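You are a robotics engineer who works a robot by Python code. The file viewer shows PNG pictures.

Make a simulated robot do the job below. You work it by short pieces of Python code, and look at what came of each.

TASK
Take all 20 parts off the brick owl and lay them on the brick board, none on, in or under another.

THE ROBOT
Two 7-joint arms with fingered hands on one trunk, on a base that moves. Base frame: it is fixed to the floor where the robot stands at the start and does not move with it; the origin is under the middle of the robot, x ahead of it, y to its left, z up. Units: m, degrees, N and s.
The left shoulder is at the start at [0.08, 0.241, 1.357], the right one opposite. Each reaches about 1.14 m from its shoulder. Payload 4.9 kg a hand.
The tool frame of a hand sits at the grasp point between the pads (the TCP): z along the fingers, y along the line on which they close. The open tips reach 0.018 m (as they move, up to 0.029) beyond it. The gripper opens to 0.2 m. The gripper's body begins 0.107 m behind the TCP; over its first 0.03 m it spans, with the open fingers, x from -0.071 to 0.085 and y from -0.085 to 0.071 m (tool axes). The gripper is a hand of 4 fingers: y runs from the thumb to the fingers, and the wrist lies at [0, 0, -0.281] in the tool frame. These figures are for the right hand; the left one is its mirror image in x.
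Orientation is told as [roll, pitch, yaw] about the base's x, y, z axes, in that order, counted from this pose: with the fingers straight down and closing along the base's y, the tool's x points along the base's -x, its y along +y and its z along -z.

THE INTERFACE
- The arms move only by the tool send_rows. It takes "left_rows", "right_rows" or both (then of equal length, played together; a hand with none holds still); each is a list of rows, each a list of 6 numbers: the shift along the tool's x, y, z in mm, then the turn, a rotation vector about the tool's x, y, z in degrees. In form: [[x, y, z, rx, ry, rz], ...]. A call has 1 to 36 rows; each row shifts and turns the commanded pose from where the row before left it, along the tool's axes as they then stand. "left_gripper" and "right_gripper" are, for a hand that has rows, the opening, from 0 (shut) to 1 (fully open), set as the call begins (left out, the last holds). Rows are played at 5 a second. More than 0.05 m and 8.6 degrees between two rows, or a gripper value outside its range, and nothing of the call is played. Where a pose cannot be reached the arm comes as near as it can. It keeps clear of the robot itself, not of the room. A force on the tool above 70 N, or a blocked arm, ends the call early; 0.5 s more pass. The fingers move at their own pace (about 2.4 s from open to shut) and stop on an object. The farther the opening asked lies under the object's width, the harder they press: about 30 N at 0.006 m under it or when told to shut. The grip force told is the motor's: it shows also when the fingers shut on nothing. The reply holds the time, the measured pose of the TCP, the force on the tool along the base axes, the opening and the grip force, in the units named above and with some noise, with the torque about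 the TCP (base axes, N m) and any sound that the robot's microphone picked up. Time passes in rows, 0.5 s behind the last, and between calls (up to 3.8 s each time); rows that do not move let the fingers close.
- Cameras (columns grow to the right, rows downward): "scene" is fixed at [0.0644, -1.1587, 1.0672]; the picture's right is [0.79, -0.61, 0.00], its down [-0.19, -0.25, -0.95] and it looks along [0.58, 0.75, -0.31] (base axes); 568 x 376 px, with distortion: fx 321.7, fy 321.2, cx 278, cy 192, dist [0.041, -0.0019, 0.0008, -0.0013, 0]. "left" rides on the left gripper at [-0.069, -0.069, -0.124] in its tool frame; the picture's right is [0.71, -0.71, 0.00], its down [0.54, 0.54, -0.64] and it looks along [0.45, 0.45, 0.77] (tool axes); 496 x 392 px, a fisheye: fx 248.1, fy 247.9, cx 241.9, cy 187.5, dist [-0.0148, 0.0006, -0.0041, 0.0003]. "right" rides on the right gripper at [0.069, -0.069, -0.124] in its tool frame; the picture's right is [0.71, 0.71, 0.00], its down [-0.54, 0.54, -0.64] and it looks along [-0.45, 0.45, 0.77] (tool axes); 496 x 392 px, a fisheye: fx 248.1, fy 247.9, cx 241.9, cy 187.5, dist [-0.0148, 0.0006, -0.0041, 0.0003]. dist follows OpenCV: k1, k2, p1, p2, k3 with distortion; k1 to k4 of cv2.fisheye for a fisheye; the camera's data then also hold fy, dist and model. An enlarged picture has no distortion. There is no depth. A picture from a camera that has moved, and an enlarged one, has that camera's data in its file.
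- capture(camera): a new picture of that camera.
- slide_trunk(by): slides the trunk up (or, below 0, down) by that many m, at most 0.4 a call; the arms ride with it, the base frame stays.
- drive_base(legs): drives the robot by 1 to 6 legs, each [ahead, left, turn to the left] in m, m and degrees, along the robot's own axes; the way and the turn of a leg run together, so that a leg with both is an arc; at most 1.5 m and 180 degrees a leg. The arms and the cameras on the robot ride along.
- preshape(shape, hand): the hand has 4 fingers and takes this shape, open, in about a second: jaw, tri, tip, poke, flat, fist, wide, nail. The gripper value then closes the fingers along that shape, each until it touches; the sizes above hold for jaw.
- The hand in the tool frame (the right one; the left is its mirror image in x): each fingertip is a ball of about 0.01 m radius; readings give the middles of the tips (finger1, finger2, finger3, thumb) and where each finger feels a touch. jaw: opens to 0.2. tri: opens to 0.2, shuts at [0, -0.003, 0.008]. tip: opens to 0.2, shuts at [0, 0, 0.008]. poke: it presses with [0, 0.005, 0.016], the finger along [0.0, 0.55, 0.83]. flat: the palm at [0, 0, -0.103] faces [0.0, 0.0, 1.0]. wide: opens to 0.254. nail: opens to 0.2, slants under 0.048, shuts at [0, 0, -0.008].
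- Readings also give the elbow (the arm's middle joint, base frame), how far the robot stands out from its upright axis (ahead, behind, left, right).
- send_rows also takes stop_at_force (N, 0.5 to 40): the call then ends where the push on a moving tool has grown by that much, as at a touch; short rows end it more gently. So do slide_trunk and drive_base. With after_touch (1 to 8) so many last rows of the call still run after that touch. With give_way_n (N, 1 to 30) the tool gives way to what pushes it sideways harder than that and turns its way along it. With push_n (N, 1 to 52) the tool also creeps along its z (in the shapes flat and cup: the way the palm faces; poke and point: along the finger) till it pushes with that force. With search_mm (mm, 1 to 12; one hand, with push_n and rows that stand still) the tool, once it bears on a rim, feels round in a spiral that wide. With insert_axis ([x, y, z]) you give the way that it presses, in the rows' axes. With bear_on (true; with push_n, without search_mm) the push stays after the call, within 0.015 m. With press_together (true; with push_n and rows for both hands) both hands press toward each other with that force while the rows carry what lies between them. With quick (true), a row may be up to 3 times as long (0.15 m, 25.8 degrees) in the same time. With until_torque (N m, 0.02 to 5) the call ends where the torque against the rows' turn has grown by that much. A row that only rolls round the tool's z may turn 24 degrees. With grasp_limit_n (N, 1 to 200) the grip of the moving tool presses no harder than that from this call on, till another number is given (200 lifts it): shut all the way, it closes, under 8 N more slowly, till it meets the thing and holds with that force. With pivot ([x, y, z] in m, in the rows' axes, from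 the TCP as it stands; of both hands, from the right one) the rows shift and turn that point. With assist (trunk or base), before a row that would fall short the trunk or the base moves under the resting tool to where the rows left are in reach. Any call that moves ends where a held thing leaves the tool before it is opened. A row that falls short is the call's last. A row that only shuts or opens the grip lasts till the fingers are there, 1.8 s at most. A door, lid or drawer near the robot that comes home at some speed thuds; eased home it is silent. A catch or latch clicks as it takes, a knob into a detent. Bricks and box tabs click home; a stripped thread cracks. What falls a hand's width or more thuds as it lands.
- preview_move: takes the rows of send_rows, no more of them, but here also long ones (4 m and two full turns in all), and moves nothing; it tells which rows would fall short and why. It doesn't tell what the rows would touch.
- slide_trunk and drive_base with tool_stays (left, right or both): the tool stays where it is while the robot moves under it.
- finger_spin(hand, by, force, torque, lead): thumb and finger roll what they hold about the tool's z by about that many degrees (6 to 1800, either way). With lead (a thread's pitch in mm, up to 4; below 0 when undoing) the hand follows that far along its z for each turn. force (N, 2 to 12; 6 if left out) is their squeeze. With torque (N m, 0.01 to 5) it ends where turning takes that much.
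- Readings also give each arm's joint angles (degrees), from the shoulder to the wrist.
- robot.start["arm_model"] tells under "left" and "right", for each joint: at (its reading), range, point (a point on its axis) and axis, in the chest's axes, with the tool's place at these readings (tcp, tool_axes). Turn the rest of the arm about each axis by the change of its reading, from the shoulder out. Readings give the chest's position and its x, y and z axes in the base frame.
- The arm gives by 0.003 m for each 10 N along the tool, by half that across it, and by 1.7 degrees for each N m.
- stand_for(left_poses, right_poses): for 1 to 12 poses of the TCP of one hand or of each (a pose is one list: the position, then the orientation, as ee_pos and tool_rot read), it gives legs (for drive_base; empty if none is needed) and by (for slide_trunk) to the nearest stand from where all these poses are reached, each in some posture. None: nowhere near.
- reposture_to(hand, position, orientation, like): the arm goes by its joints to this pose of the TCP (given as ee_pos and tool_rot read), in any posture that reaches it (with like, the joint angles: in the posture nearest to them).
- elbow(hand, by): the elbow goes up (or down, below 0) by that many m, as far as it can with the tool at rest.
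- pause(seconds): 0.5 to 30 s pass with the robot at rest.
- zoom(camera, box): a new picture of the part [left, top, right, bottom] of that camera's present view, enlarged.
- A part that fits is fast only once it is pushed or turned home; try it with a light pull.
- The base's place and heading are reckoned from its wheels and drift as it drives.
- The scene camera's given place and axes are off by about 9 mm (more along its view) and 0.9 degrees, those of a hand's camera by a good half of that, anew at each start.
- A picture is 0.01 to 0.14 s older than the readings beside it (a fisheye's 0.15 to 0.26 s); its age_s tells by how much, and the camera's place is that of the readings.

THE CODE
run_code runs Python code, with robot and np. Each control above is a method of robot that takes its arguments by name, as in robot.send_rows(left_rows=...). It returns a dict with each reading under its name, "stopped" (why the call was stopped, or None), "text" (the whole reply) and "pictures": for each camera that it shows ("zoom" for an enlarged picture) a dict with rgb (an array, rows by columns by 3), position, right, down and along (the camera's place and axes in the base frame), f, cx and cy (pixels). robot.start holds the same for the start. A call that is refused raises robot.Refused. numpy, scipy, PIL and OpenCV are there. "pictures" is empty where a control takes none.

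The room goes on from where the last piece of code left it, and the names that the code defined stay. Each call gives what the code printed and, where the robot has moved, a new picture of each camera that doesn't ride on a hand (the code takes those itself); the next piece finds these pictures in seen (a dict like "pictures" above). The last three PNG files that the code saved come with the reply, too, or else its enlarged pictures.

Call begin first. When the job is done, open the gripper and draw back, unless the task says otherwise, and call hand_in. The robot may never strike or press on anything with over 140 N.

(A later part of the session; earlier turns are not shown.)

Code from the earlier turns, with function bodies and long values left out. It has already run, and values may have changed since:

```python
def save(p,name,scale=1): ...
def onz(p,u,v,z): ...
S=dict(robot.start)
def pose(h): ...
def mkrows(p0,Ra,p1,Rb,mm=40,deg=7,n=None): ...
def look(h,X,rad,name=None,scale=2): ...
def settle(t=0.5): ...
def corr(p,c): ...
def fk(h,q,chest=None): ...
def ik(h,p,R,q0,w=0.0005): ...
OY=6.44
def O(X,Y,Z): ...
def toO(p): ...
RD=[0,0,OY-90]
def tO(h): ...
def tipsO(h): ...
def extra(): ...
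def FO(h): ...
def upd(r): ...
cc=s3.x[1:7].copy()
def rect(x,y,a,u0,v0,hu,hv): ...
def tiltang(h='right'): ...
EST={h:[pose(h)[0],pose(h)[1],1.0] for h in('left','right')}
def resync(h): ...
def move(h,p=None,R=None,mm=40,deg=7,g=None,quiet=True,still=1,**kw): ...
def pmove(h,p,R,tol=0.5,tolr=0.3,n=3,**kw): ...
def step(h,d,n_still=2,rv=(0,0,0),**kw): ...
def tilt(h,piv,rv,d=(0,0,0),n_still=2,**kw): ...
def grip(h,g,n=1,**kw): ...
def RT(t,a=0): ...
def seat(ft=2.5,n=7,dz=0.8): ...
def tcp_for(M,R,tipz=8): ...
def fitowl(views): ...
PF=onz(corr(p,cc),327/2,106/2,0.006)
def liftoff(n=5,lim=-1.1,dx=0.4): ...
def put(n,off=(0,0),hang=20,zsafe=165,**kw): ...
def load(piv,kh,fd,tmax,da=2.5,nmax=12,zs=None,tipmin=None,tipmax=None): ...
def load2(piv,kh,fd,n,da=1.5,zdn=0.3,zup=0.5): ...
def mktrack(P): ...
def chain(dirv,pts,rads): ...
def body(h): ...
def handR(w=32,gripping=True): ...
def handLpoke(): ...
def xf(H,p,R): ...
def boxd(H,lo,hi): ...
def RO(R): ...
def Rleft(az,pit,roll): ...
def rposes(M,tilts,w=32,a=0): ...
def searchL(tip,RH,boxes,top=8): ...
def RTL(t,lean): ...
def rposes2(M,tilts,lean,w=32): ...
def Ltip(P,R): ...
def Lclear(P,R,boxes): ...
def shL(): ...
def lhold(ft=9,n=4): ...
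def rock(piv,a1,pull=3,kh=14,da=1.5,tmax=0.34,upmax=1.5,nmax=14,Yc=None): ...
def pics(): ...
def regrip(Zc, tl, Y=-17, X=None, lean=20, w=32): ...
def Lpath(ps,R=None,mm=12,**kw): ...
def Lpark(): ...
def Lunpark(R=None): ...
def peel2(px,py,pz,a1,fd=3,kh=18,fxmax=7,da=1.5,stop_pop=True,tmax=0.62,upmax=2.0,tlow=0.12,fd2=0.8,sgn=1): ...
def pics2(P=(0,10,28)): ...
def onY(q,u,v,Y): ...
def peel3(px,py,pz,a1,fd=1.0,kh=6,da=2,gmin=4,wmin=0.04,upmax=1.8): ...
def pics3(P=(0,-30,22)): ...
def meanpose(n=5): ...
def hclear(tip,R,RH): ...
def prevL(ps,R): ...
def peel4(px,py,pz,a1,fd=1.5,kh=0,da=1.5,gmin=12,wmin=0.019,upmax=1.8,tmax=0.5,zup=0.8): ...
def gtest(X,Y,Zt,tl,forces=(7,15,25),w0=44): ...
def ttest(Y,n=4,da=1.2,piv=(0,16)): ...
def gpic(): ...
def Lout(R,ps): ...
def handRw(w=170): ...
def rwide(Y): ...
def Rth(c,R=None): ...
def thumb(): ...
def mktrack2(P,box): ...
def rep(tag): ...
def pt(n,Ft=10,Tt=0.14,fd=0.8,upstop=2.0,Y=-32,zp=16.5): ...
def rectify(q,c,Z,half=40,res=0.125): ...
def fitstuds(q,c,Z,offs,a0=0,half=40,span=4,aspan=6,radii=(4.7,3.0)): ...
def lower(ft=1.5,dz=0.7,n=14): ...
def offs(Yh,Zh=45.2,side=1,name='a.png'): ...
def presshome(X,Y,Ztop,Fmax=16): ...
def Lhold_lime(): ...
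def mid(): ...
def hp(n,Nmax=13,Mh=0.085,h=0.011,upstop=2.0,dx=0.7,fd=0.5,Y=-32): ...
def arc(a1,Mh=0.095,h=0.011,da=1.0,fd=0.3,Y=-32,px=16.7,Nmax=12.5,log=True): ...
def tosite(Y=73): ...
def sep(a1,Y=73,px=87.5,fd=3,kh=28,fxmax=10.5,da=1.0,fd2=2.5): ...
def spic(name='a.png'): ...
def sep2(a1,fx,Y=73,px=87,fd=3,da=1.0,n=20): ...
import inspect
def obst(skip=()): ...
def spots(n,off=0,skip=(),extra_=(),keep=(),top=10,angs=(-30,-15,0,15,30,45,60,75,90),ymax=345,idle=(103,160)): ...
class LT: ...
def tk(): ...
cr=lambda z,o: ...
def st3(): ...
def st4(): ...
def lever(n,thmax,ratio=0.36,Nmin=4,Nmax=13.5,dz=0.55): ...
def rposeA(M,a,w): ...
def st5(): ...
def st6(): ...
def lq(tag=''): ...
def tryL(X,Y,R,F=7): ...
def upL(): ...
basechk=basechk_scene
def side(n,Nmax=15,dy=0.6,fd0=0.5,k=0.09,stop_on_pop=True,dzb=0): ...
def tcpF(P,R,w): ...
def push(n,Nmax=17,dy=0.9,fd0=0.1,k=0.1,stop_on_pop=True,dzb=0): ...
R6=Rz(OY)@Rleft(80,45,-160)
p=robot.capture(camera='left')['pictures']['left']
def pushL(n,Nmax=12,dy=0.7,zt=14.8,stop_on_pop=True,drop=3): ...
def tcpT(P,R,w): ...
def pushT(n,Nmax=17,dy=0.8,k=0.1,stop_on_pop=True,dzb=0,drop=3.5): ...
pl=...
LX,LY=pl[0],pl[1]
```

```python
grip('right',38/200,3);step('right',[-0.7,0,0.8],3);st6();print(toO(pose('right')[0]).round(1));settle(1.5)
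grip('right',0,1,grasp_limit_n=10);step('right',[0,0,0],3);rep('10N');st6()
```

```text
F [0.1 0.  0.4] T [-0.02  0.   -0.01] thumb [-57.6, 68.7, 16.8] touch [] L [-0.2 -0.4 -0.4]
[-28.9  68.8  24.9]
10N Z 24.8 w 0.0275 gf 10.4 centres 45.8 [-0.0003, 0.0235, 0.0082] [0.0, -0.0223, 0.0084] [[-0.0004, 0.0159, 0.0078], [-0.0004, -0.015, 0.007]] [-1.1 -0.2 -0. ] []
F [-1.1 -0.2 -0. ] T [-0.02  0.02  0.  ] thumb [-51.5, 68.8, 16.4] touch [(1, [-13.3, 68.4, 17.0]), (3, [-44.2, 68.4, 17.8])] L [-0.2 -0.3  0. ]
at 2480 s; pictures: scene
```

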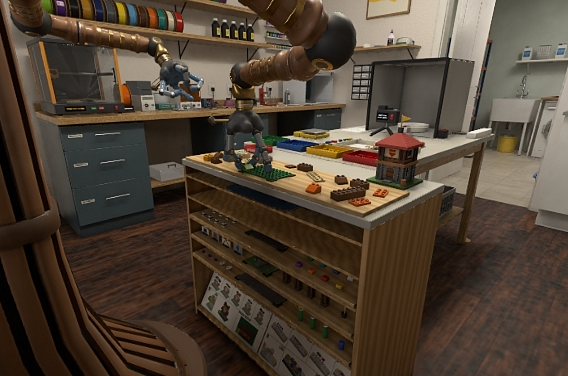

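```python
grip('right',0,1,grasp_limit_n=22);step('right',[0,0,0],3);rep('22N')
seat(2.4,n=6,dz=0.5)
PX=-12.8
def peel5(n,a1,fd=3.2,Nw=6,da=0.8,stop_pop=True,upmax=1.8):
    for i in range(n):
        if tiltang()>a1: break
        f,t=FO('right')
        r=tilt('right',(PX,LY,0.2),(0,da,0),d=(float(np.clip(0.3*(Nw+f[0]),-.8,.5)),float(np.clip(0.15*f[1],-.3,.3)),float(np.clip((f[2]-fd)*0.25,-0.5,0.6))),n_still=2)
        o,_=basechk(False);f,t=FO('right');tp=tipsO('right');to=tO('right') or [0]*4
        print('%5.1f'%tiltang(),'F',f,'T',t,'gf',S['right_grasp_force'],'w',S['right_grip_width'],'c',[(tp[k][0],tp[k][2]) for k in(1,3)],'t',[x[2] for x in to if x],'up',o[:,1].round(1),*extra())
        if r['stopped'] or S['right_grip_width']<0.018 or np.sort(o[:,1])[-2]>upmax or S['right_grasp_force']<12 or f[2]>9 or (stop_pop and extra()): print('STOP');return False
    return True
peel5(10,9)
z=look('scene',O(-20,55,15),0.055,'a.png',1.5)
```

```text
22N Z 24.8 w 0.0278 gf 21.5 centres 45.1 [-0.0003, 0.0235, 0.0082] [-0.0009, -0.0216, 0.0064] [[0.0, 0.0171, 0.007], [-0.0005, -0.0147, 0.0089]] [-1.3 -0.3 -0.1] []
O [-29.6  69.5  23.1] tilt -0.1 F [-2.3  0.6  2.6] T [0.   0.01 0.02] w 0.0279 gf 21.8 [[-13.8, 69.5, 15.7], [-44.1, 69.5, 14.8]] []
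  0.7 F [-1.6 -1.1  0.6] T [-0.03  0.01  0.04] gf 22.0 w 0.0279 c [(-6.8, 15.5), (-51.9, 15.8)] t [15.3, 15.7] up [-0.1 -0.1 -0.3 -0.1 -0.3]
  1.6 F [-4.7 -0.1  2.6] T [-0.05  0.05  0.02] gf 21.8 w 0.0279 c [(-7.1, 16.5), (-52.0, 16.3)] t [15.5, 16.5] up [-0.1 -0.1 -0.3 -0.3 -0.3]
  2.5 F [-4.7 -0.   2.7] T [ 0.01 -0.01  0.02] gf 21.7 w 0.0278 c [(-6.8, 16.0), (-52.0, 16.6)] t [15.9, 16.1] up [-0.1 -0.1 -0.3 -0.3 -0.3]
  3.1 F [-6.  -0.   2.1] T [-0.02  0.06  0.03] gf 22.3 w 0.0279 c [(-7.3, 17.5), (-51.4, 18.0)] t [17.1, 17.0] up [-0.1 -0.1 -0.3 -0.1 -0.3]
  4.0 F [-5.3 -0.4  3.3] T [-0.02 -0.02 -0.02] gf 21.7 w 0.0278 c [(-7.2, 17.1), (-51.3, 18.3)] t [16.1, 18.1] up [-0.1 -0.1 -0.1 -0.1 -0.3]
  4.7 F [-3.8 -0.2  0.9] T [0.01 0.1  0.  ] gf 22.1 w 0.0274 c [(-11.1, 15.7), (-49.1, 17.1)] t [16.1, 16.1] up [ 1.8  1.9  1.8  0.8 -0. ]
STOP
at 2491 s; pictures: scene, a.png
```

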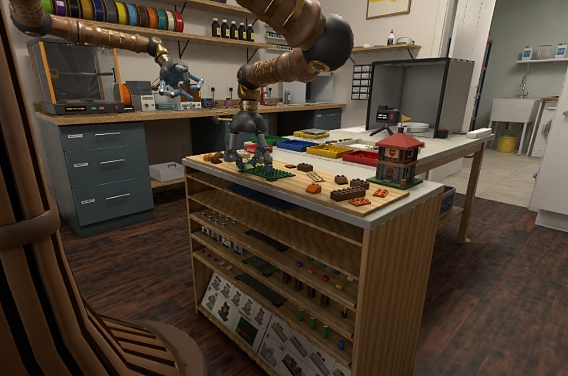

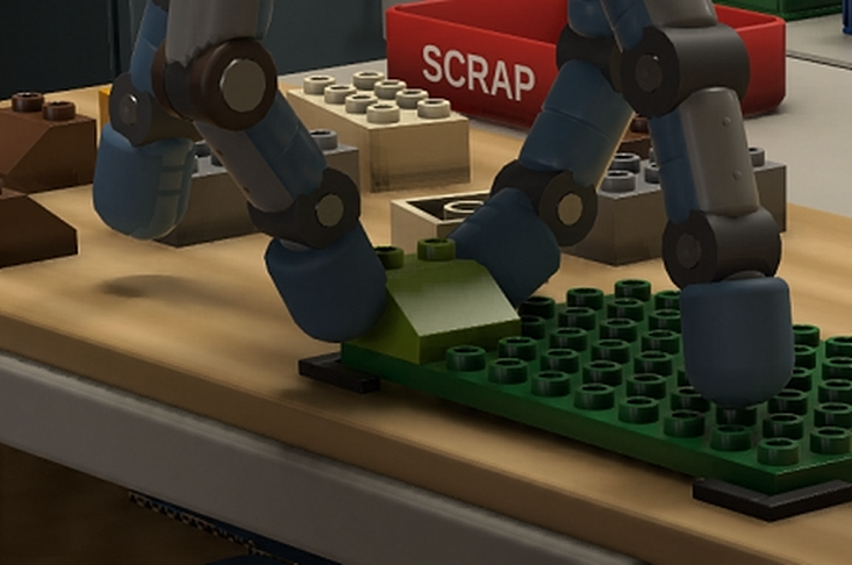

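```python
for i in range(5):
    ok=peel5(1,30,fd=3.6,Nw=5,da=0.0,upmax=3)
    if FO('right')[0][2]>2.8 or not ok: break
peel5(8,12,fd=3.6,Nw=6,upmax=1.8)
z=look('scene',O(-20,55,15),0.055,'a.png',1.5)
```

```text
4.7 F [-3.6  0.4  0.8] T [0.   0.02 0.01] gf 21.7 w 0.0273 c [(-10.9, 15.7), (-48.8, 17.1)] t [16.5, 16.8] up [3.2 3.1 3.1 1.3 0.1]
STOP
  5.6 F [-5.  -0.1  1.2] T [-0.    0.08  0.01] gf 22.2 w 0.0273 c [(-9.1, 15.8), (-47.0, 17.8)] t [16.4, 17.3] up [3.2 3.1 3.1 1.3 0.1]
STOP
at 2492 s; pictures: scene, a.png
```

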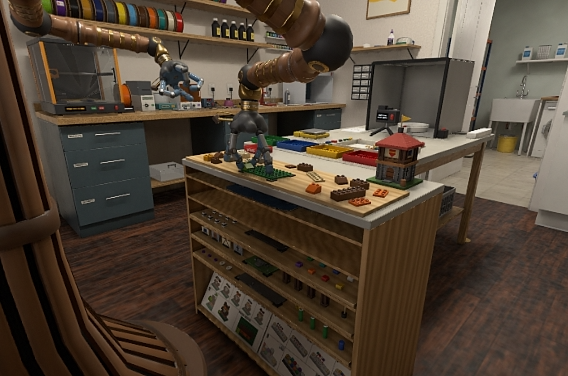

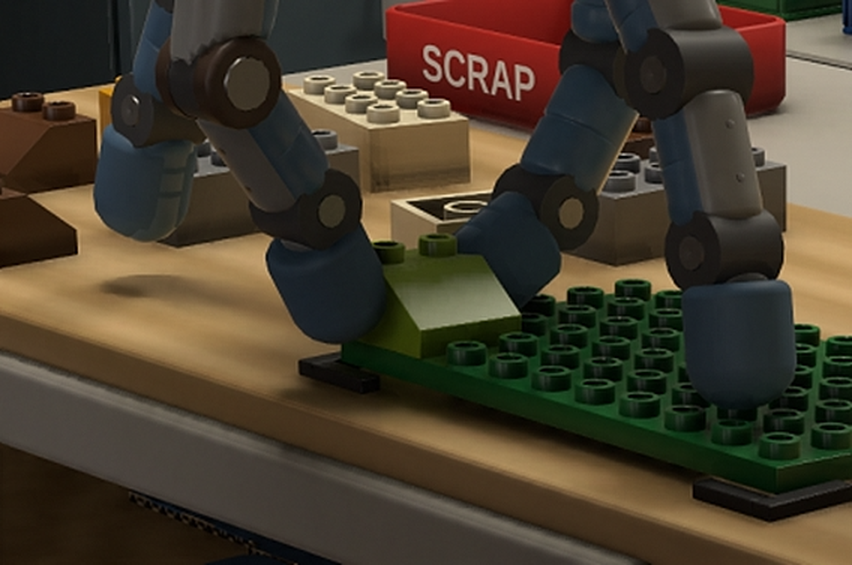

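```python
def st7():
    o,_=basechk(False);f,t=FO('right');tp=tipsO('right');to=tO('right') or [0]*4
    print('%5.1f'%tiltang(),'F',f,'T',t,'gf',S['right_grasp_force'],'w',S['right_grip_width'],'c',[(tp[k][0],tp[k][2]) for k in(1,3)],'idle',tp[2][2],'t',[(i,x[0],x[2]) for i,x in enumerate(to) if x],'up',o[:,1].round(1),*extra());return f,o
for i in range(9):
    step('right',[0,0,-0.7],2);f,o=st7()
    if f[2]>3.3: break
z=look('scene',O(-20,55,15),0.055,'a.png',1.5)
zr=look('right',O(-25,66,12),0.045,'c.png',1.4)
```

```text
5.6 F [-4.8  0.2  0.9] T [-0.06  0.09  0.  ] gf 21.8 w 0.027 c [(-9.8, 15.4), (-47.2, 15.8)] idle 15.8 t [(1, -13.5, 15.7), (3, -44.0, 17.0)] up [ 2.4  2.3  2.2  0.9 -0. ]
  5.6 F [-5.6  0.4  1.4] T [0.01 0.14 0.  ] gf 21.6 w 0.027 c [(-9.8, 15.4), (-47.3, 15.8)] idle 15.8 t [(1, -13.4, 15.8), (3, -44.2, 16.8)] up [ 2.2  2.1  2.2  0.9 -0. ] heard: pop
  5.6 F [-5.6 -0.3  1.4] T [-0.01  0.17  0.01] gf 22.0 w 0.0267 c [(-9.2, 14.3), (-47.9, 14.2)] idle 13.7 t [(1, -13.4, 14.3), (3, -45.1, 14.2)] up [ 0.4  0.4  0.4  0.1 -0.1]
  5.6 F [-5.1  0.3  1.7] T [-0.01  0.15  0.04] gf 21.5 w 0.0266 c [(-9.1, 14.3), (-47.7, 14.2)] idle 13.7 t [(1, -14.1, 14.1), (3, -45.3, 13.3)] up [ 0.3  0.4  0.4  0.1 -0.1]
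  5.5 F [-4.3 -0.1  1.8] T [-0.02  0.13  0.  ] gf 22.2 w 0.0267 c [(-9.3, 13.9), (-48.0, 13.7)] idle 13.3 t [(1, -13.1, 13.1), (3, -45.7, 13.6)] up [-0.1 -0.1 -0.1 -0.1 -0.1]
  5.6 F [-4.4  0.4  4.3] T [-0.06  0.17  0.  ] gf 21.7 w 0.027 c [(-8.7, 13.3), (-47.4, 13.2)] idle 12.9 t [(1, -12.9, 14.2), (3, -44.4, 13.0)] up [-0.1 -0.1 -0.1 -0.1 -0.1]
at 2498 s; pictures: scene, a.png, c.png
```

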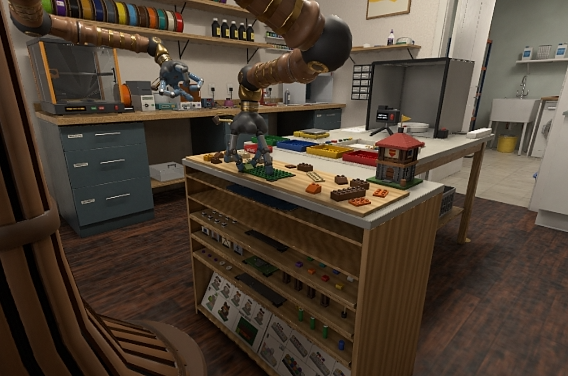

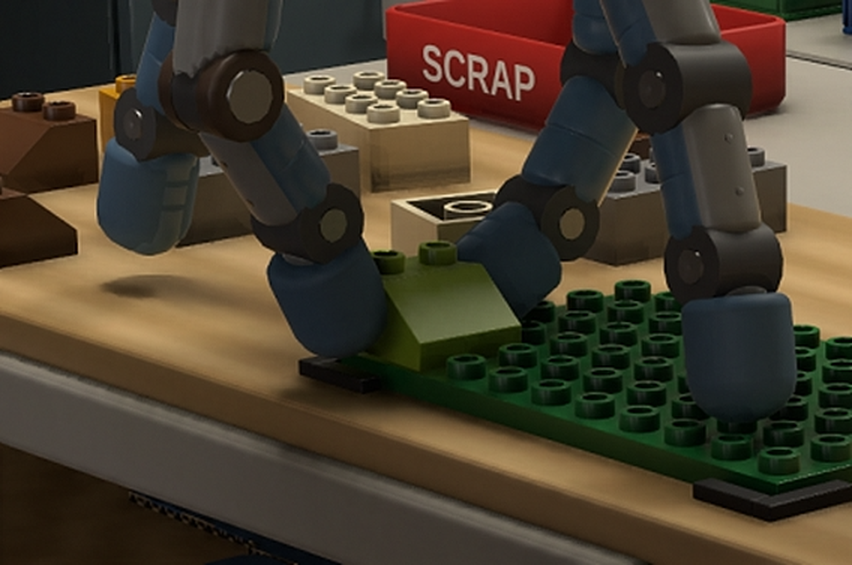

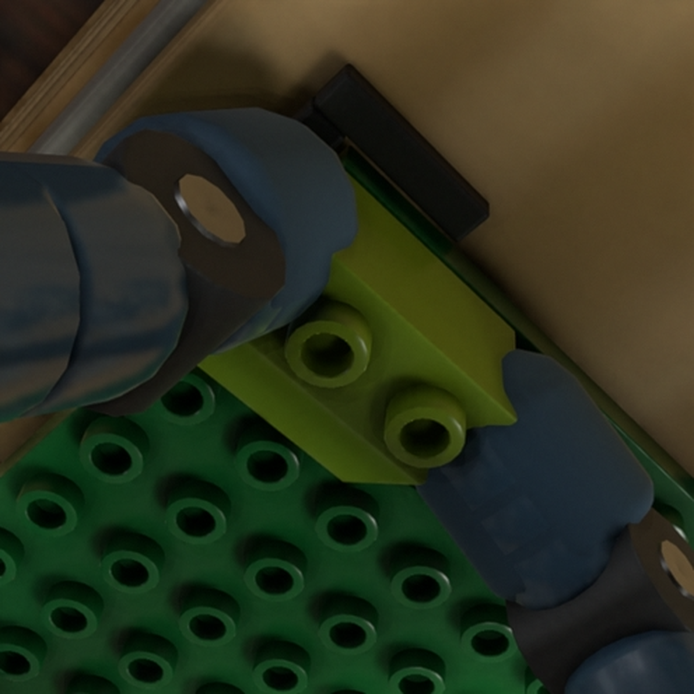

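```python
def peel6(n,a1,fd=2.8,Nw=4,da=1.0,piv=(-9,8),upmax=2.2):
    for i in range(n):
        if tiltang()>a1: break
        f,t=FO('right')
        r=tilt('right',(piv[0],LY,piv[1]),(0,da,0),d=(float(np.clip(0.3*(Nw+f[0]),-.8,.5)),float(np.clip(0.15*f[1],-.3,.3)),float(np.clip((f[2]-fd)*0.25,-0.55,0.6))),n_still=2)
        f,o=st7()
        if r['stopped'] or S['right_grip_width']<0.016 or np.sort(o[:,1])[-2]>upmax or S['right_grasp_force']<12 or f[2]>9: print('STOP');return False
    return True
peel6(7,13)
z=look('scene',O(-20,55,15),0.045,'a.png',1.5)
zr=look('right',O(-25,66,12),0.045,'c.png',1.4)
```

```text
6.2 F [-4.5 -0.5  2.8] T [ 0.01  0.15 -0.03] gf 21.3 w 0.027 c [(-8.6, 13.9), (-47.3, 14.2)] idle 13.9 t [(1, -13.4, 13.6), (3, -44.4, 13.4)] up [-0.1 -0.1 -0.1 -0.1 -0.1]
  7.3 F [-4.6 -0.3  3. ] T [-0.03  0.16 -0.03] gf 21.9 w 0.027 c [(-8.3, 13.7), (-47.0, 14.7)] idle 13.4 t [(1, -13.2, 13.8), (3, -44.3, 14.4)] up [-0.1 -0.1 -0.1 -0.1 -0.1]
  8.4 F [-3.2 -0.4  2.8] T [-0.04  0.19 -0.01] gf 21.7 w 0.027 c [(-8.3, 13.8), (-46.9, 15.6)] idle 13.8 t [(1, -12.1, 13.2), (3, -44.2, 15.3)] up [-0.1 -0.1 -0.1 -0.1 -0.1]
  9.1 F [-2.5 -0.4  3. ] T [-0.01  0.13 -0.02] gf 21.4 w 0.027 c [(-8.2, 13.7), (-46.8, 15.9)] idle 14.0 t [(1, -12.0, 13.4), (3, -44.3, 16.1)] up [-0.1 -0.1 -0.1 -0.1 -0.1]
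 10.6 F [-3.9 -0.8  3.4] T [0.05 0.11 0.  ] gf 22.6 w 0.027 c [(-7.5, 13.8), (-46.1, 17.0)] idle 14.5 t [(1, -10.8, 14.1), (3, -43.9, 16.3)] up [-0.1 -0.1 -0.1 -0.1 -0.1]
 11.4 F [-3.5 -1.2  3.8] T [0.02 0.11 0.  ] gf 21.6 w 0.027 c [(-7.2, 13.8), (-45.7, 17.5)] idle 14.7 t [(1, -11.4, 14.7), (3, -42.8, 16.3)] up [-0.1 -0.1 -0.1 -0.1 -0.1]
 12.2 F [-3.7 -0.9  2.1] T [-0.01  0.15 -0.06] gf 22.0 w 0.027 c [(-7.0, 14.0), (-45.5, 18.4)] idle 15.0 t [(1, -10.8, 14.0), (3, -42.7, 17.5)] up [-0.1 -0.1 -0.1 -0.1 -0.1]
at 2504 s; pictures: scene, a.png, c.png
```

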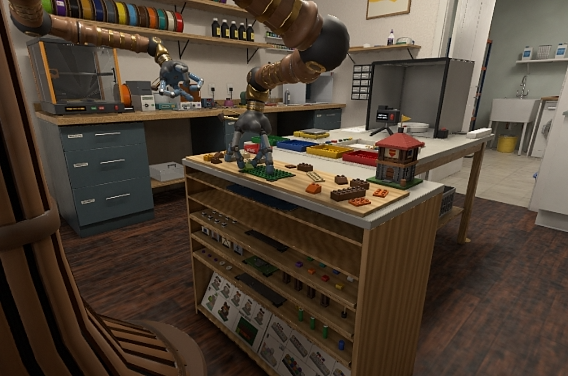

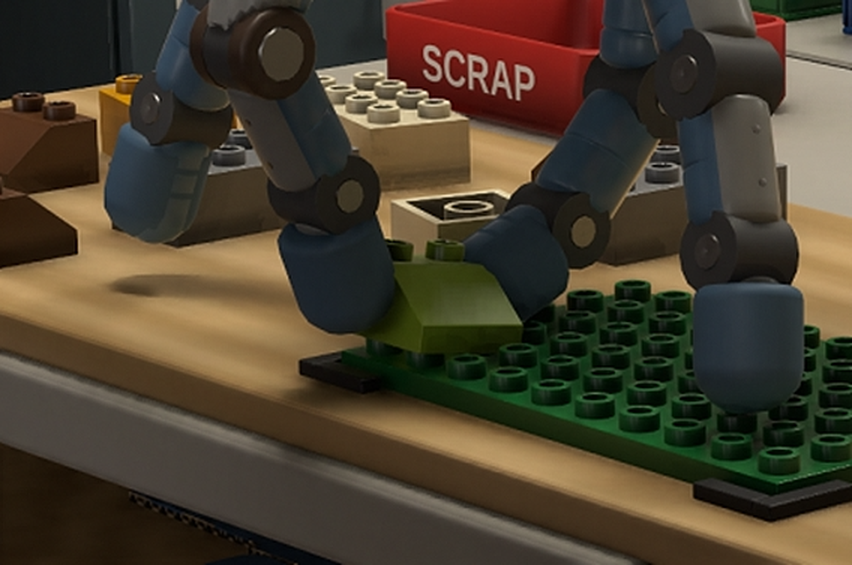

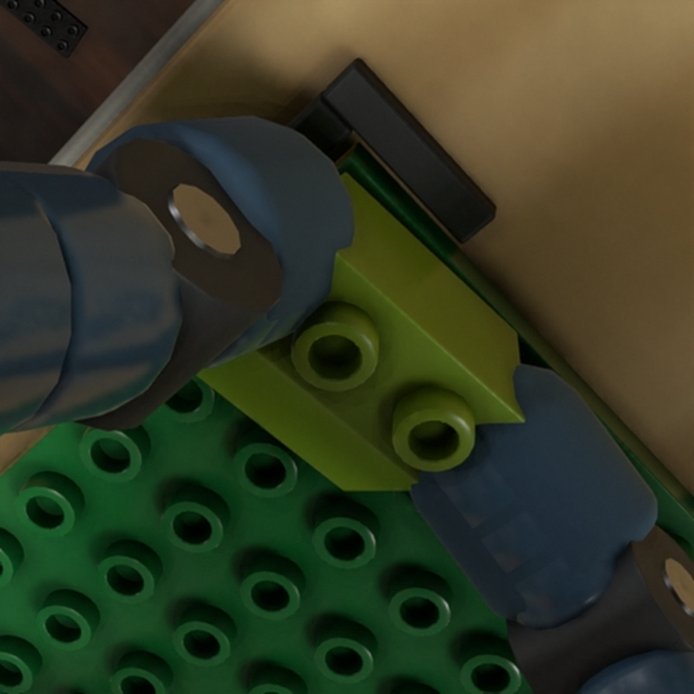

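```python
ok=peel6(7,22,fd=1.8,Nw=2,da=1.5)
if ok:
    for i in range(8):
        step('right',[0.2+float(np.clip(0.2*FO('right')[0][0],-.4,.4)),0,0.9],2);f,o=st7()
        if f[2]<-1.0 or np.sort(o[:,1])[-2]>1.2: print('drag');break
z=look('scene',O(-20,55,15),0.055,'a.png',1.5)
```

```text
13.8 F [-2.7 -0.5  3. ] T [0.   0.12 0.  ] gf 22.1 w 0.027 c [(-6.9, 13.7), (-45.2, 19.1)] idle 15.4 t [(1, -11.0, 14.5), (3, -42.3, 18.3)] up [-0.1 -0.1 -0.1 -0.1 -0.1]
 15.4 F [-1.2 -0.5  2.7] T [-0.08 -0.13  0.02] gf 21.6 w 0.027 c [(-6.2, 14.2), (-44.4, 20.6)] idle 16.8 t [] up [-0.1 -0.1 -0.1 -0.1 -0.1]
 17.0 F [-0.3 -0.3  2.1] T [-0.02 -0.1   0.06] gf 21.5 w 0.0267 c [(-6.8, 13.1), (-43.7, 21.0)] idle 16.1 t [] up [-0.1 -0.1 -0.1 -0.1 -0.1]
 18.5 F [-2.4 -0.5  1. ] T [ 0.    0.04 -0.04] gf 21.2 w 0.0267 c [(-6.5, 14.8), (-44.4, 22.5)] idle 18.1 t [(1, -10.0, 16.2), (3, -40.6, 22.1)] up [-0.1 -0.1 -0.1 -0.1 -0.1]
 20.0 F [-0.3 -0.5  2.3] T [ 0.02  0.02 -0.01] gf 22.3 w 0.0267 c [(-4.9, 13.9), (-40.9, 23.1)] idle 17.3 t [(1, -8.2, 14.9), (3, -38.8, 22.3)] up [-0.1 -0.1 -0.1 -0.1 -0.1]
 21.3 F [-1.2  0.2  1.4] T [-0.01  0.01  0.02] gf 22.3 w 0.0267 c [(-5.5, 13.3), (-41.3, 23.3)] idle 17.0 t [(1, -8.4, 14.6), (3, -39.6, 22.2)] up [-0.1 -0.1 -0.1 -0.1 -0.1]
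 22.7 F [-2.6 -0.   2.1] T [-0.02 -0.02 -0.01] gf 21.6 w 0.0265 c [(-5.4, 13.0), (-43.1, 24.7)] idle 17.0 t [(1, -8.9, 14.9), (3, -39.4, 22.7)] up [-0.1 -0.1 -0.1 -0.1 -0.1]
 22.7 F [-2.4 -0.2  1.4] T [0.01 0.02 0.  ] gf 22.1 w 0.0265 c [(-5.3, 13.1), (-43.0, 24.8)] idle 17.1 t [(1, -7.9, 14.0), (3, -38.5, 22.5)] up [-0.1 -0.1 -0.1 -0.1 -0.1]
 22.7 F [-0.5 -0.1 -0.2] T [-0.03  0.    0.01] gf 22.5 w 0.0267 c [(-5.3, 13.4), (-41.8, 24.4)] idle 17.4 t [(1, -8.8, 15.8), (3, -38.3, 24.6)] up [ 0.4  0.4  0.4  0.1 -0.1]
 22.7 F [0.2 0.3 0.5] T [-0.04 -0.02 -0.02] gf 21.8 w 0.0267 c [(-4.7, 15.5), (-41.2, 26.5)] idle 19.5 t [(1, -8.4, 16.8), (3, -38.1, 26.0)] up [-0.1 -0.1 -0.1 -0.1 -0.3]
 22.7 F [-0.1  0.1  0. ] T [0.   0.02 0.  ] gf 22.4 w 0.0267 c [(-3.8, 17.1), (-40.3, 28.1)] idle 21.1 t [(1, -7.3, 18.2), (3, -37.7, 28.1)] up [-0.1 -0.1 -0.1 -0.1 -0.3]
 22.7 F [-0.4 -0.1 -0.1] T [-0.02 -0.01 -0.01] gf 21.9 w 0.0267 c [(-4.4, 16.6), (-41.0, 27.6)] idle 20.6 t [(1, -7.3, 18.5), (3, -37.9, 26.9)] up [-0.1 -0.1 -0.1 -0.1 -0.3]
 22.7 F [-0.1  0.1 -0.2] T [-0.01  0.   -0.01] gf 22.1 w 0.0267 c [(-3.7, 18.5), (-40.2, 29.5)] idle 22.5 t [(1, -7.5, 19.6), (3, -37.1, 28.8)] up [-0.1 -0.1 -0.1 -0.1 -0.1]
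 22.7 F [-0.2  0.4 -0.2] T [-0.04  0.02  0.02] gf 21.6 w 0.0267 c [(-4.4, 18.9), (-40.9, 29.9)] idle 22.9 t [(1, -6.9, 20.0), (3, -37.4, 29.9)] up [-0.1 -0.1 -0.1 -0.1 -0.3]
 22.7 F [-0.4  0.2 -0.1] T [-0.02 -0.03  0.  ] gf 22.1 w 0.0267 c [(-3.6, 20.4), (-40.1, 31.4)] idle 24.4 t [(1, -7.5, 21.6), (3, -37.5, 31.4)] up [-0.1 -0.1 -0.1 -0.1 -0.1]
at 2514 s; pictures: scene, a.png
```

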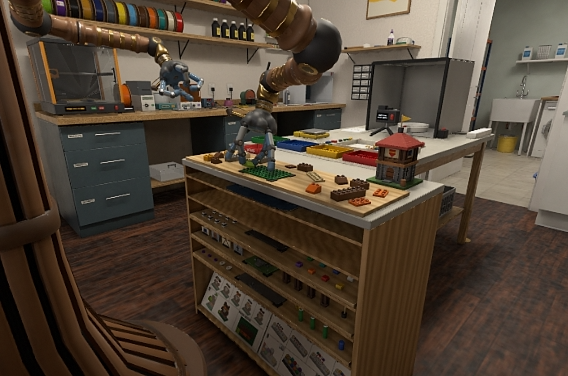

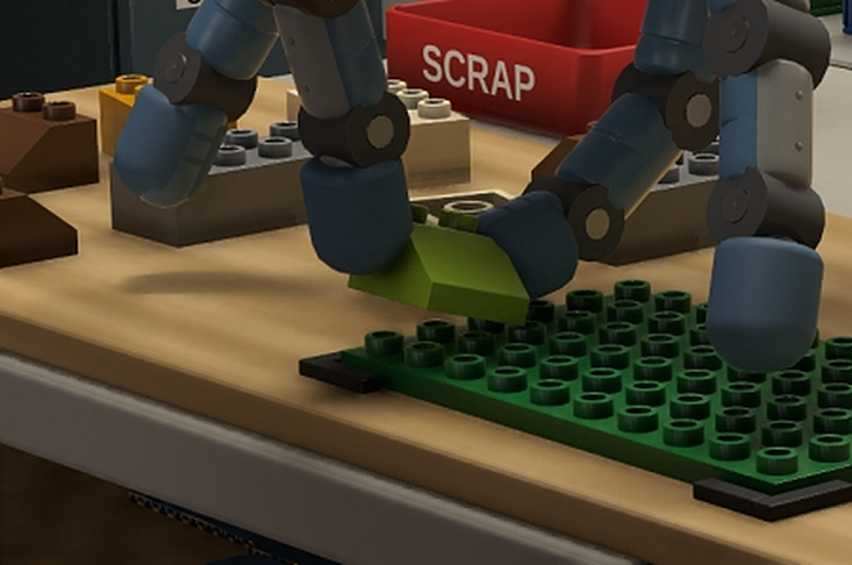

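```python
move('right',EST['right'][0]+np.array([0.008,0,0.035]),None,mm=5,still=0)
R45=RT(4.5);move('right',tcp_for((10,60,75),R45),R45,mm=8,deg=3,still=2);rep('lev');print(tipsO('right'),tO('right'))
z=look('scene',O(10,55,65),0.05,'a.png',1.5)
print('black');spots('black',top=8,idle=(103,160))
print('lime');spots('lime',off=-6,keep=[rect(-10,-150,0,0,0,45,55)],top=8)
```

```text
lev Z 85.0 w 0.0267 gf 22.4 centres 37.9 [0.0, 0.0168, 0.0041] [0.0004, -0.0211, 0.0081] [[-0.0008, 0.0133, 0.0037], [0.0007, -0.0175, 0.0069]] [-0.3  0.3  0.3] []
[[8.3, 176.1, 79.2], [26.3, 60.2, 79.5], [9.2, -54.3, 77.9], [-11.8, 60.5, 78.8]] [None, [22.8, 59.3, 80.2], None, [-8.1, 60.8, 79.7]]
black
[4.1, 4.0, -146.0, 60.0, [10.1, 4.7, 22.7, 4.7], 20.4]
[4.1, -20.0, -154.0, 30.0, [16.4, 27.7, 4.2, 14.6], 8.1]
[4.1, -20.0, -158.0, 30.0, [14.8, 27.8, 4.2, 13.5], 8.1]
[4.0, -4.0, -158.0, 75.0, [10.0, 11.8, 44.1, 5.1], 11.5]
[3.5, -8.0, -162.0, 75.0, [12.9, 6.9, 48.1, 3.6], 7.5]
[2.7, 0.0, -146.0, 60.0, [13.6, 4.7, 26.7, 2.7], 16.4]
[0.2, 36.0, -258.0, 45.0, [6.3, 1.5, 28.0, 0.2], 56.7]
[-0.6, 44.0, -246.0, 45.0, [5.9, 0.5, 35.7, -0.6], 64.7]
lime
[9.3, 32.0, -222.0, 90.0, [19.3, 10.0, 27.0, 9.3], 82.0]
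[9.2, -12.0, 150.0, 60.0, [15.3, 11.7, 47.4, 9.2], 32.1]
[9.0, 32.0, -218.0, 90.0, [15.9, 10.0, 27.0, 9.3], 82.0]
[7.6, -24.0, 158.0, 60.0, [29.7, 12.8, 59.4, 7.6], 20.1]
[6.7, 124.0, 62.0, 30.0, [12.9, 11.7, 6.7, 14.6], 20.1]
[6.4, 20.0, -238.0, 75.0, [18.4, 7.2, 37.4, 6.4], 66.4]
[6.2, 16.0, -274.0, 15.0, [14.4, 7.2, 22.3, 6.2], 62.4]
[5.9, 120.0, 62.0, 30.0, [11.9, 7.7, 6.7, 11.1], 24.1]
at 2518 s; pictures: scene, a.png
```

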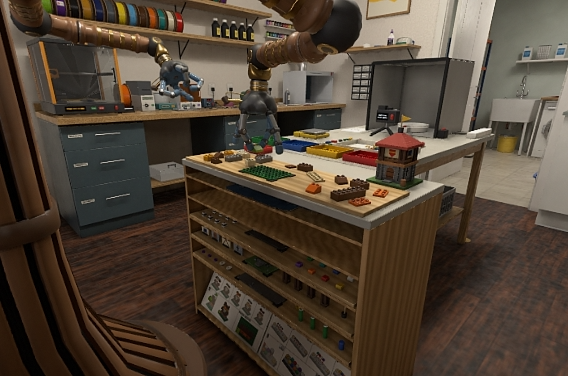

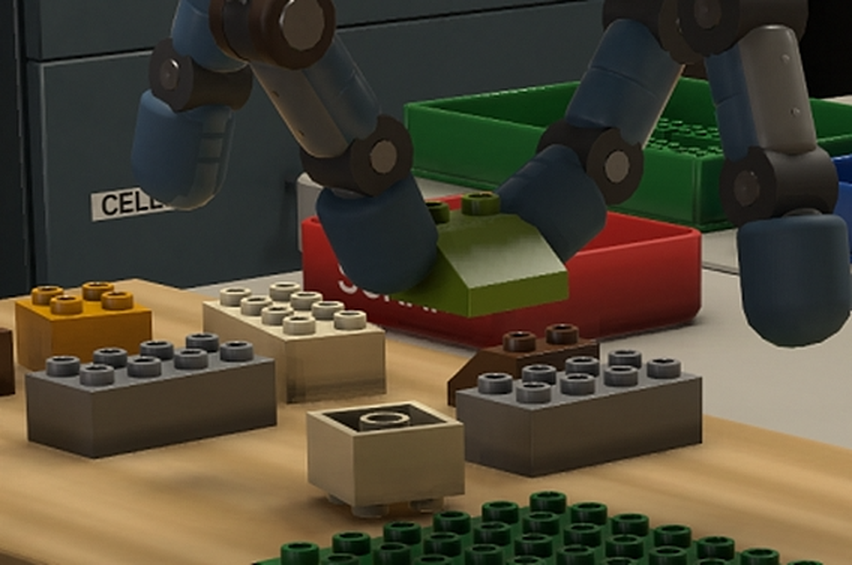

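```python
put('lime',off=(0,-7),hang=18.5,zsafe=95,xy=(-16,154),a=60)
z=look('scene',O(20,140,10),0.16,'a.png',1.5)
```

```text
O [-21.  157.   16.4] tilt 0.2 F [ 0.1  0.5 -0.2] T [ 0.02 -0.   -0.03] w 0.0266 gf 21.9 [[-13.7, 169.6, 9.8], [-30.3, 142.8, 10.2]] ['stopped in row 4 (right hand): the force on the tool changed']
0.0482 []
at 2528 s; pictures: scene, c.png, a.png
```

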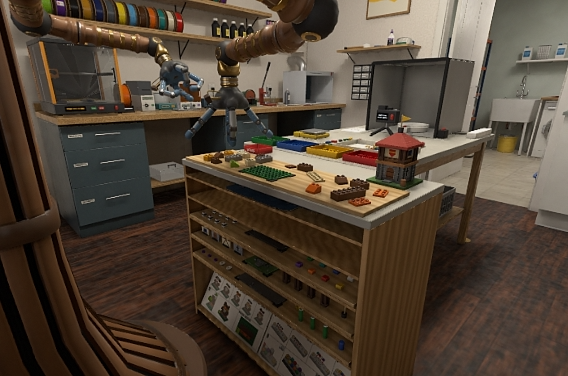

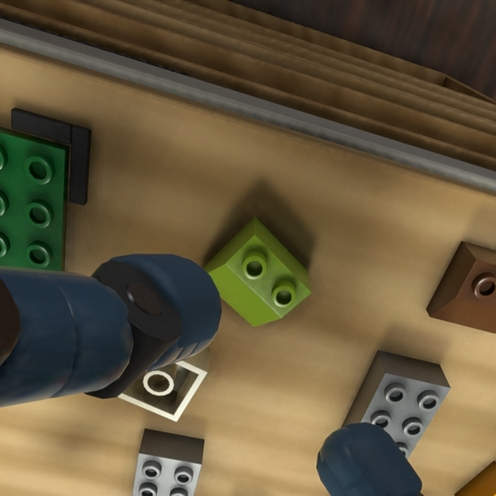

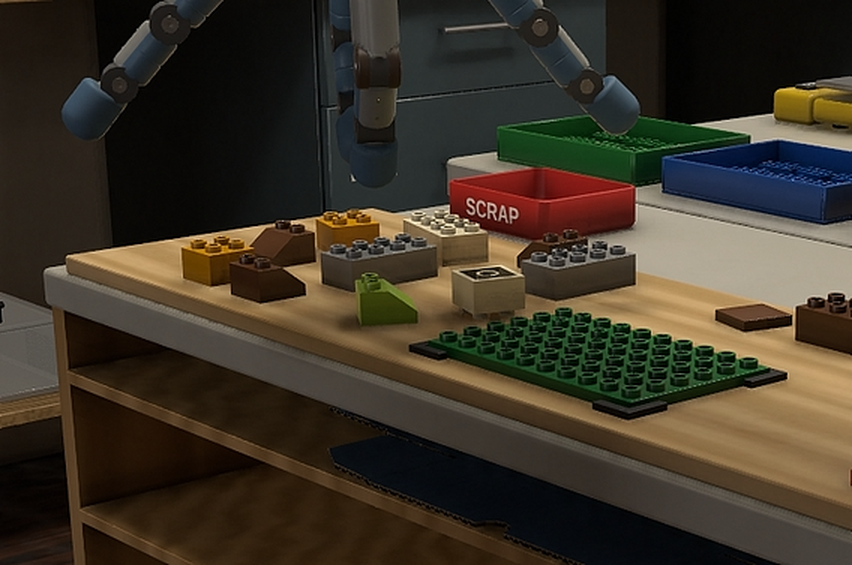

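```python
print(PF,toO(PF),S['stands out'],S['robot x, y, heading'],S['trunk travel left (down, up)'],S['chest position'])
z=look('scene',np.array(PF),0.10,'b.png',1.5)
z2=look('scene',np.array(PF)+[0,0,0.15],0.45,'a.png',1.6)
move('right',O(-20,60,150),RT(0,30),mm=25,still=0);move('right',O(-60,-100,170),RD,mm=25,still=2)
p=robot.capture(camera='right')['pictures']['right'];save(p,'c.png',1.8)
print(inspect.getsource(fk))
```

```text
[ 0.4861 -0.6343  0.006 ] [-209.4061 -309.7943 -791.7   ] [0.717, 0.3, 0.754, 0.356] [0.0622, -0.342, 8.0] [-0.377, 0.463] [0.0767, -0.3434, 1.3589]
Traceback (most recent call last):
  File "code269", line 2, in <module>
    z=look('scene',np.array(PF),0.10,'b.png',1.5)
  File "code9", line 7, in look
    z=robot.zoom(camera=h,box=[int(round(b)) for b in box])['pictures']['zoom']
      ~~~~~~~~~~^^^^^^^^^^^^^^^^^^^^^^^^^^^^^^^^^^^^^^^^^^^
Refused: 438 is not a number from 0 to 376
at 2528 s; pictures: none, as the robot has not moved
```

```python
move('right',O(-20,60,150),RT(0,30),mm=25,still=0);move('right',O(-90,-150,170),RD,mm=25,still=2)
p=robot.capture(camera='right')['pictures']['right'];save(p,'c.png',1.8)
z=look('right',np.array(PF),0.12,'b.png',1.5);zf1=corr(z,cc)
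print(S['right_joint angles'],toO(S['right_elbow']))
```

```text
[56.4, 75.6, -98.9, 131.9, 72.9, -93.3, 77.6] [-227.2319 -541.0928  442.7   ]
at 2532 s; pictures: scene, c.png, b.png
```

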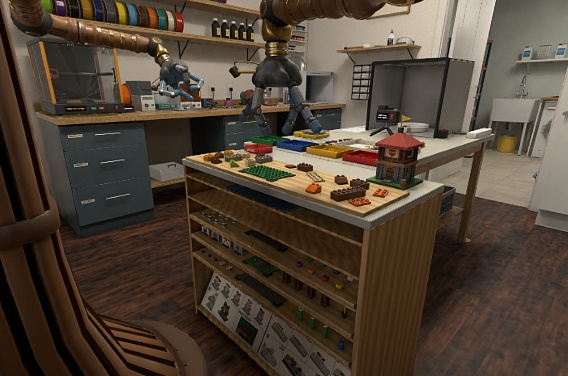

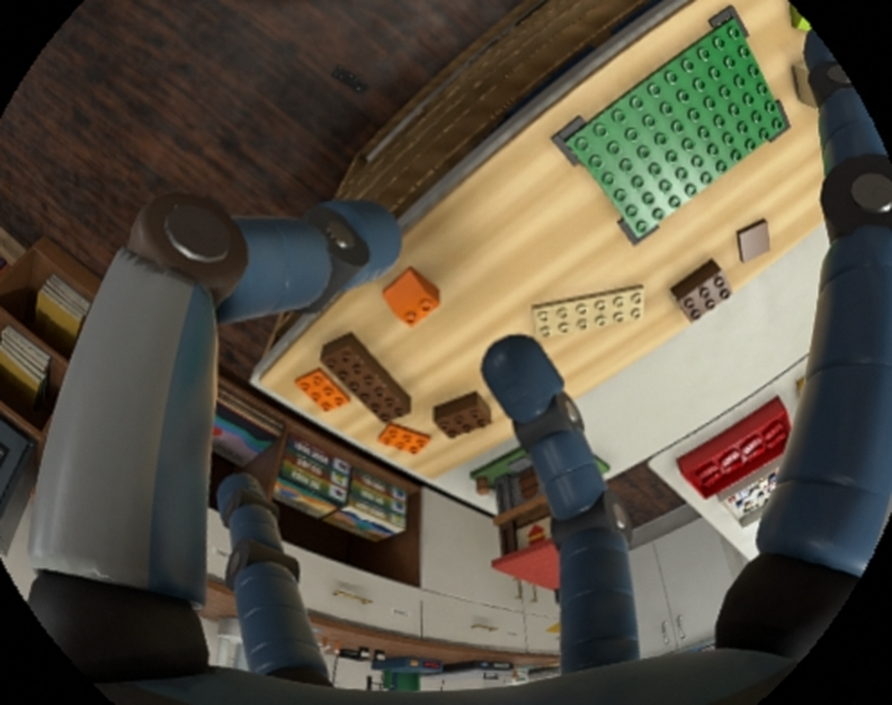

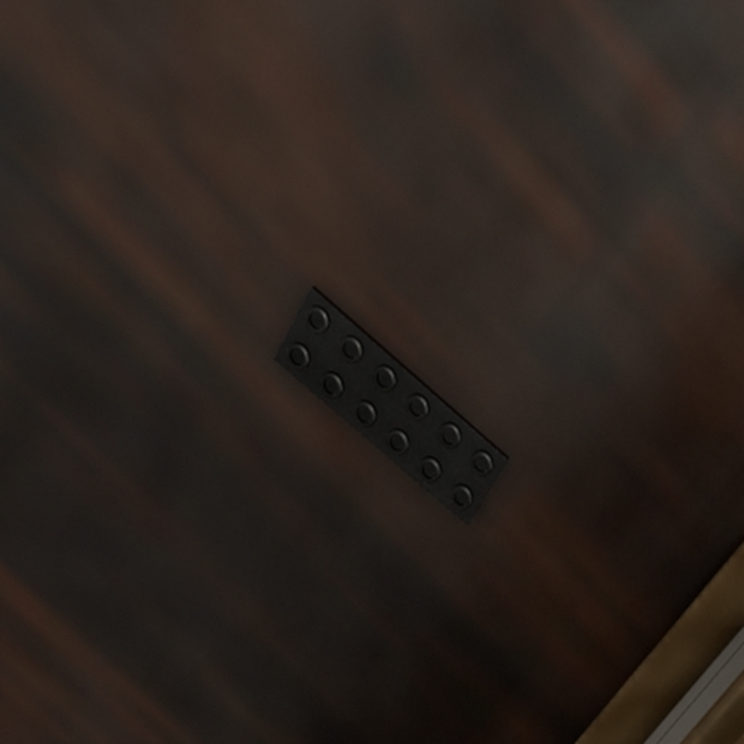

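```python
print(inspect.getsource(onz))
for nm,uv in dict(s1=(318,319),s2=(299,356),s3=(484,461),s4=(463,496),foot1=(576,744),foot2=(744,540)).items():
    print(nm,toO(onz(zf1,np.array(uv)/1.5,0.012 if nm[0]=='s' else 0.0)).round(0))
upd(robot.preshape(shape='nail',hand='right'));resync('right');print(S['right_grip_width'],S['right_fingertips'])
for w in(48,42,32,24,16,10,4,0):
    grip('right',w/200,4,grasp_limit_n=5);print(w,S['right_grip_width'],S['right_fingertips'])
grip('right',42/200,4);print(S['right_fingertips'])
z=look('scene',O(-90,-150,190),0.14,'a.png',1.5)
```

```text
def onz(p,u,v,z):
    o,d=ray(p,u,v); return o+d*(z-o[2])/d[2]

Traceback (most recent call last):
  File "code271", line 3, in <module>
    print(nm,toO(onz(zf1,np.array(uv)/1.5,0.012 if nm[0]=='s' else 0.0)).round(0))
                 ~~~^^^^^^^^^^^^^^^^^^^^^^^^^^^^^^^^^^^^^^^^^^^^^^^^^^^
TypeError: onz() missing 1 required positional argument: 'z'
at 2532 s; pictures: none, as the robot has not moved
```

```python
for nm,uv in dict(s1=(318,319),s2=(299,356),s3=(484,461),s4=(463,496),foot1=(576,744),foot2=(744,540)).items():
    print(nm,toO(onz(zf1,uv[0]/1.5,uv[1]/1.5,0.012 if nm[0]=='s' else 0.0)).round(0))
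upd(robot.preshape(shape='nail',hand='right'));resync('right');print(S['right_grip_width'],S['right_fingertips'])
for w in(48,42,32,24,16,10,4,0):
    grip('right',w/200,4,grasp_limit_n=5);print(w,S['right_grip_width'],S['right_fingertips'])
grip('right',42/200,4);print(S['right_fingertips'])
z=look('scene',O(-90,-150,190),0.14,'a.png',1.5)
```

```text
s1 [-244. -311. -786.]
s2 [-242. -327. -786.]
s3 [-165. -302. -786.]
s4 [-163. -318. -786.]
foot1 [ -64. -361. -798.]
foot2 [ -65. -246. -798.]
0.1892 [[0.1457, 0.0003, -0.0132], [-0.0007, 0.1096, 0.0085], [-0.1397, 0.0001, -0.0076], [-0.0007, -0.1094, 0.0092]]
48 0.0484 [[0.1457, 0.0003, -0.0132], [-0.0006, 0.0342, -0.0085], [-0.1463, 0.0005, -0.0128], [-0.0006, -0.0333, -0.008]]
42 0.0417 [[0.1458, 0.0006, -0.014], [-0.0004, 0.0305, -0.0079], [-0.1442, -0.0003, -0.0109], [-0.0006, -0.031, -0.008]]
32 0.0313 [[0.1461, -0.0005, -0.0127], [-0.0005, 0.0251, -0.0076], [-0.1463, -0.0004, -0.0125], [0.0002, -0.0255, -0.0086]]
24 0.0243 [[0.1443, -0.0004, -0.011], [0.0002, 0.0218, -0.0073], [-0.1456, -0.0004, -0.0141], [0.0, -0.0218, -0.0083]]
16 0.0165 [[0.1461, 0.0005, -0.0122], [-0.0006, 0.0175, -0.008], [-0.1448, -0.0001, -0.012], [-0.0001, -0.0183, -0.0085]]
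10 0.009 [[0.1461, 0.0005, -0.0122], [-0.0003, 0.0137, -0.0084], [-0.1458, 0.0, -0.0127], [0.0002, -0.0148, -0.0082]]
4 0.004 [[0.1461, 0.0005, -0.0122], [-0.0003, 0.0115, -0.0083], [-0.1448, 0.0004, -0.0134], [0.0004, -0.0126, -0.0079]]
0 0.0 [[0.1284, 0.0001, -0.0022], [-0.0001, 0.0074, -0.0086], [-0.1309, 0.0, -0.0019], [-0.0004, -0.0067, -0.0069]]
[[0.1464, 0.0003, -0.0145], [0.0002, 0.0307, -0.0079], [-0.1467, 0.0001, -0.013], [-0.0004, -0.0315, -0.0081]]
at 2550 s; pictures: scene, a.png
```

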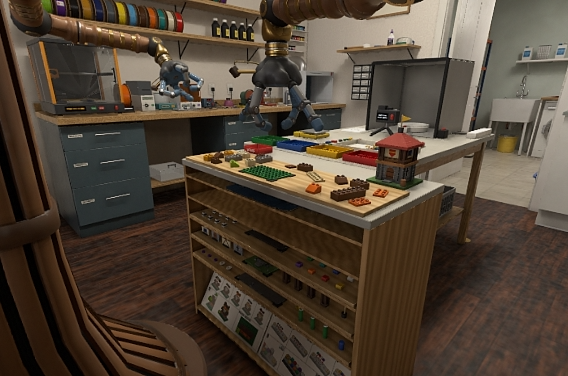

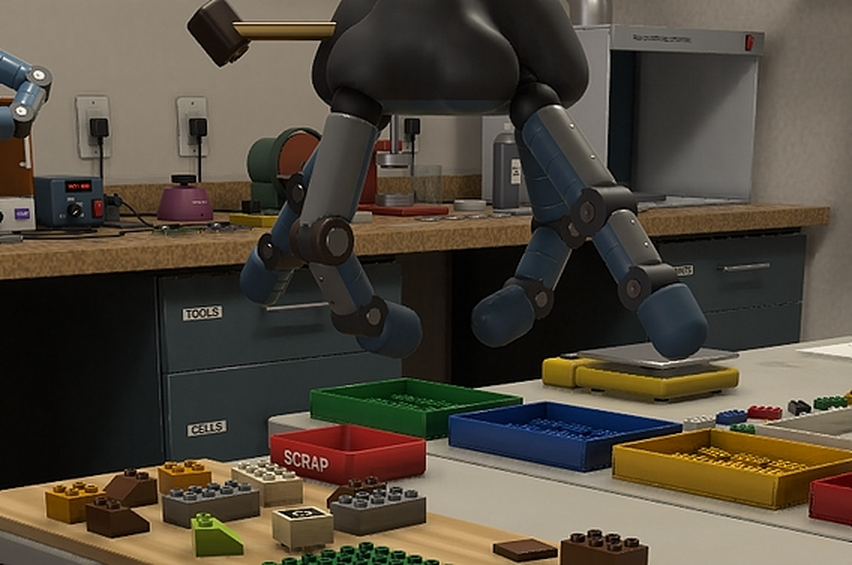

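```python
Lpath([(0,580,330)],R6,mm=25);print(S['left_joint angles'],extra())
RF=RT(0,96.5)
def pvw(ps,R):
    p0,Ra=pose('right');rows=[]
    for P in ps:
        p=O(*P);rows+=mkrows(p0,Ra,p,R,120,20);p0,Ra=p,R
    return robot.preview_move(right_rows=[[float(x) for x in r] for r in rows])['text'][:260]
pf=[(-150,-300,190),(-290,-400,150),(-300,-400,0),(-300,-360,-200),(-300,-330,-330)]
print(pvw(pf,RF))
q=np.array(S['right_joint angles'])
for P in pf:
    q,e,el=ik('right',O(*P),RF,q);print(P,q.round(),round(e,2),toO(el).round())
```

```text
L tip [0.8, 579.7, 331.3] F [ 0.1 -0.4 -0.5] [] []
[84.7, 87.0, -89.0, 81.9, 132.1, -86.1, -105.9] []
right hand would fall short: row 7, 12, 13 (row 7: joint 4 at its end (1 is at the shoulder); short by 0.054 m and 0.0 degrees; another posture of the arm reaches the last pose; with assist the robot looks for a place from which the rows are in reach)
right fi
(-150, -300, 190) [  78.   88. -103.  138.   79.  -83.  -34.] 0.0 [-373. -644.  531.]
(-290, -400, 150) [  88.  116. -132.  147.   70.  -46.  -38.] 0.68 [-465. -633.  724.]
(-300, -400, 0) [  88.   94. -145.  137.   47.  -53.  -33.] 0.0 [-465. -666.  552.]
(-300, -360, -200) [ 101.   61. -147.  114.   33.  -62.  -51.] 0.0 [-559. -593.  306.]
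(-300, -330, -330) [ 107.   44. -147.   92.   28.  -58.  -63.] 0.76 [-571. -499.  206.]
at 2552 s; pictures: scene
```

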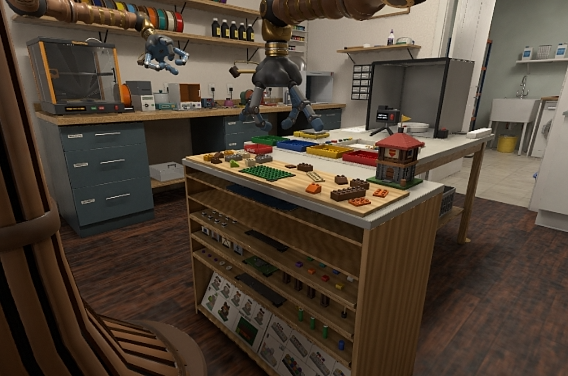

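```python
for pf,Rx in [([(-110,-300,190),(-210,-500,170),(-290,-540,60),(-290,-500,-100),(-290,-420,-220)],RF),
              ([(-110,-300,190),(-210,-500,170),(-290,-540,60),(-290,-500,-100),(-290,-420,-220)],RD),
              ([(-110,-300,170),(-200,-420,120),(-215,-430,0),(-240,-420,-120),(-290,-400,-220)],RD)]:
    print(pvw(pf,Rx));q=np.array(S['right_joint angles'])
    for P in pf:
        q,e,el=ik('right',O(*P),Rx,q);print('  ',P,q.round(),round(e,2),toO(el).round())
print(robot.start['arm_model']['right']['range'])
print(robot.stand_for(right_poses=[list(map(float,O(-240,-318,-795)))+[0,0,OY+6.5],list(map(float,O(-290,-325,-795)))+[0,0,OY+6.5]]))
```

```text
every row is in reach
right fingertips at the last pose, as now bent (base frame): [[0.277, -0.784, 0.59], [0.413, -0.721, 0.585], [0.562, -0.719, 0.59], [0.427, -0.781, 0.585]]
   (-110, -300, 190) [  75.   87. -101.  132.   80.  -84.  -36.] 0.0 [-350. -635.  520.]
   (-210, -500, 170) [ 104.   91. -107.  132.   80.  -77.  -66.] 0.0 [-577. -666.  550.]
   (-290, -540, 60) [ 107.   97. -128.  129.   69.  -57.  -69.] 0.0 [-607. -660.  580.]
   (-290, -500, -100) [ 104.   79. -139.  117.   52.  -56.  -64.] 0.0 [-582. -649.  435.]
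   (-290, -420, -220) [ 101.   63. -145.  107.   38.  -56.  -58.] 0.0 [-557. -602.  320.]
Traceback (most recent call last):
  File "code274", line 4, in <module>
    print(pvw(pf,Rx));q=np.array(S['right_joint angles'])
          ~~~^^^^^^^
  File "code273", line 6, in pvw
    p=O(*P);rows+=mkrows(p0,Ra,p,R,120,20);p0,Ra=p,R
                  ~~~~~~^^^^^^^^^^^^^^^^^^
  File "code5", line 15, in mkrows
    rv=Rot.from_matrix(Ra.T@Rb).as_rotvec()
       ~~~~~~~~~~~~~~~^^^^^^^^^
ValueError: Expected `matrix` to have shape (3, 3) or (N, 3, 3), got (3,)
at 2552 s; pictures: scene
```

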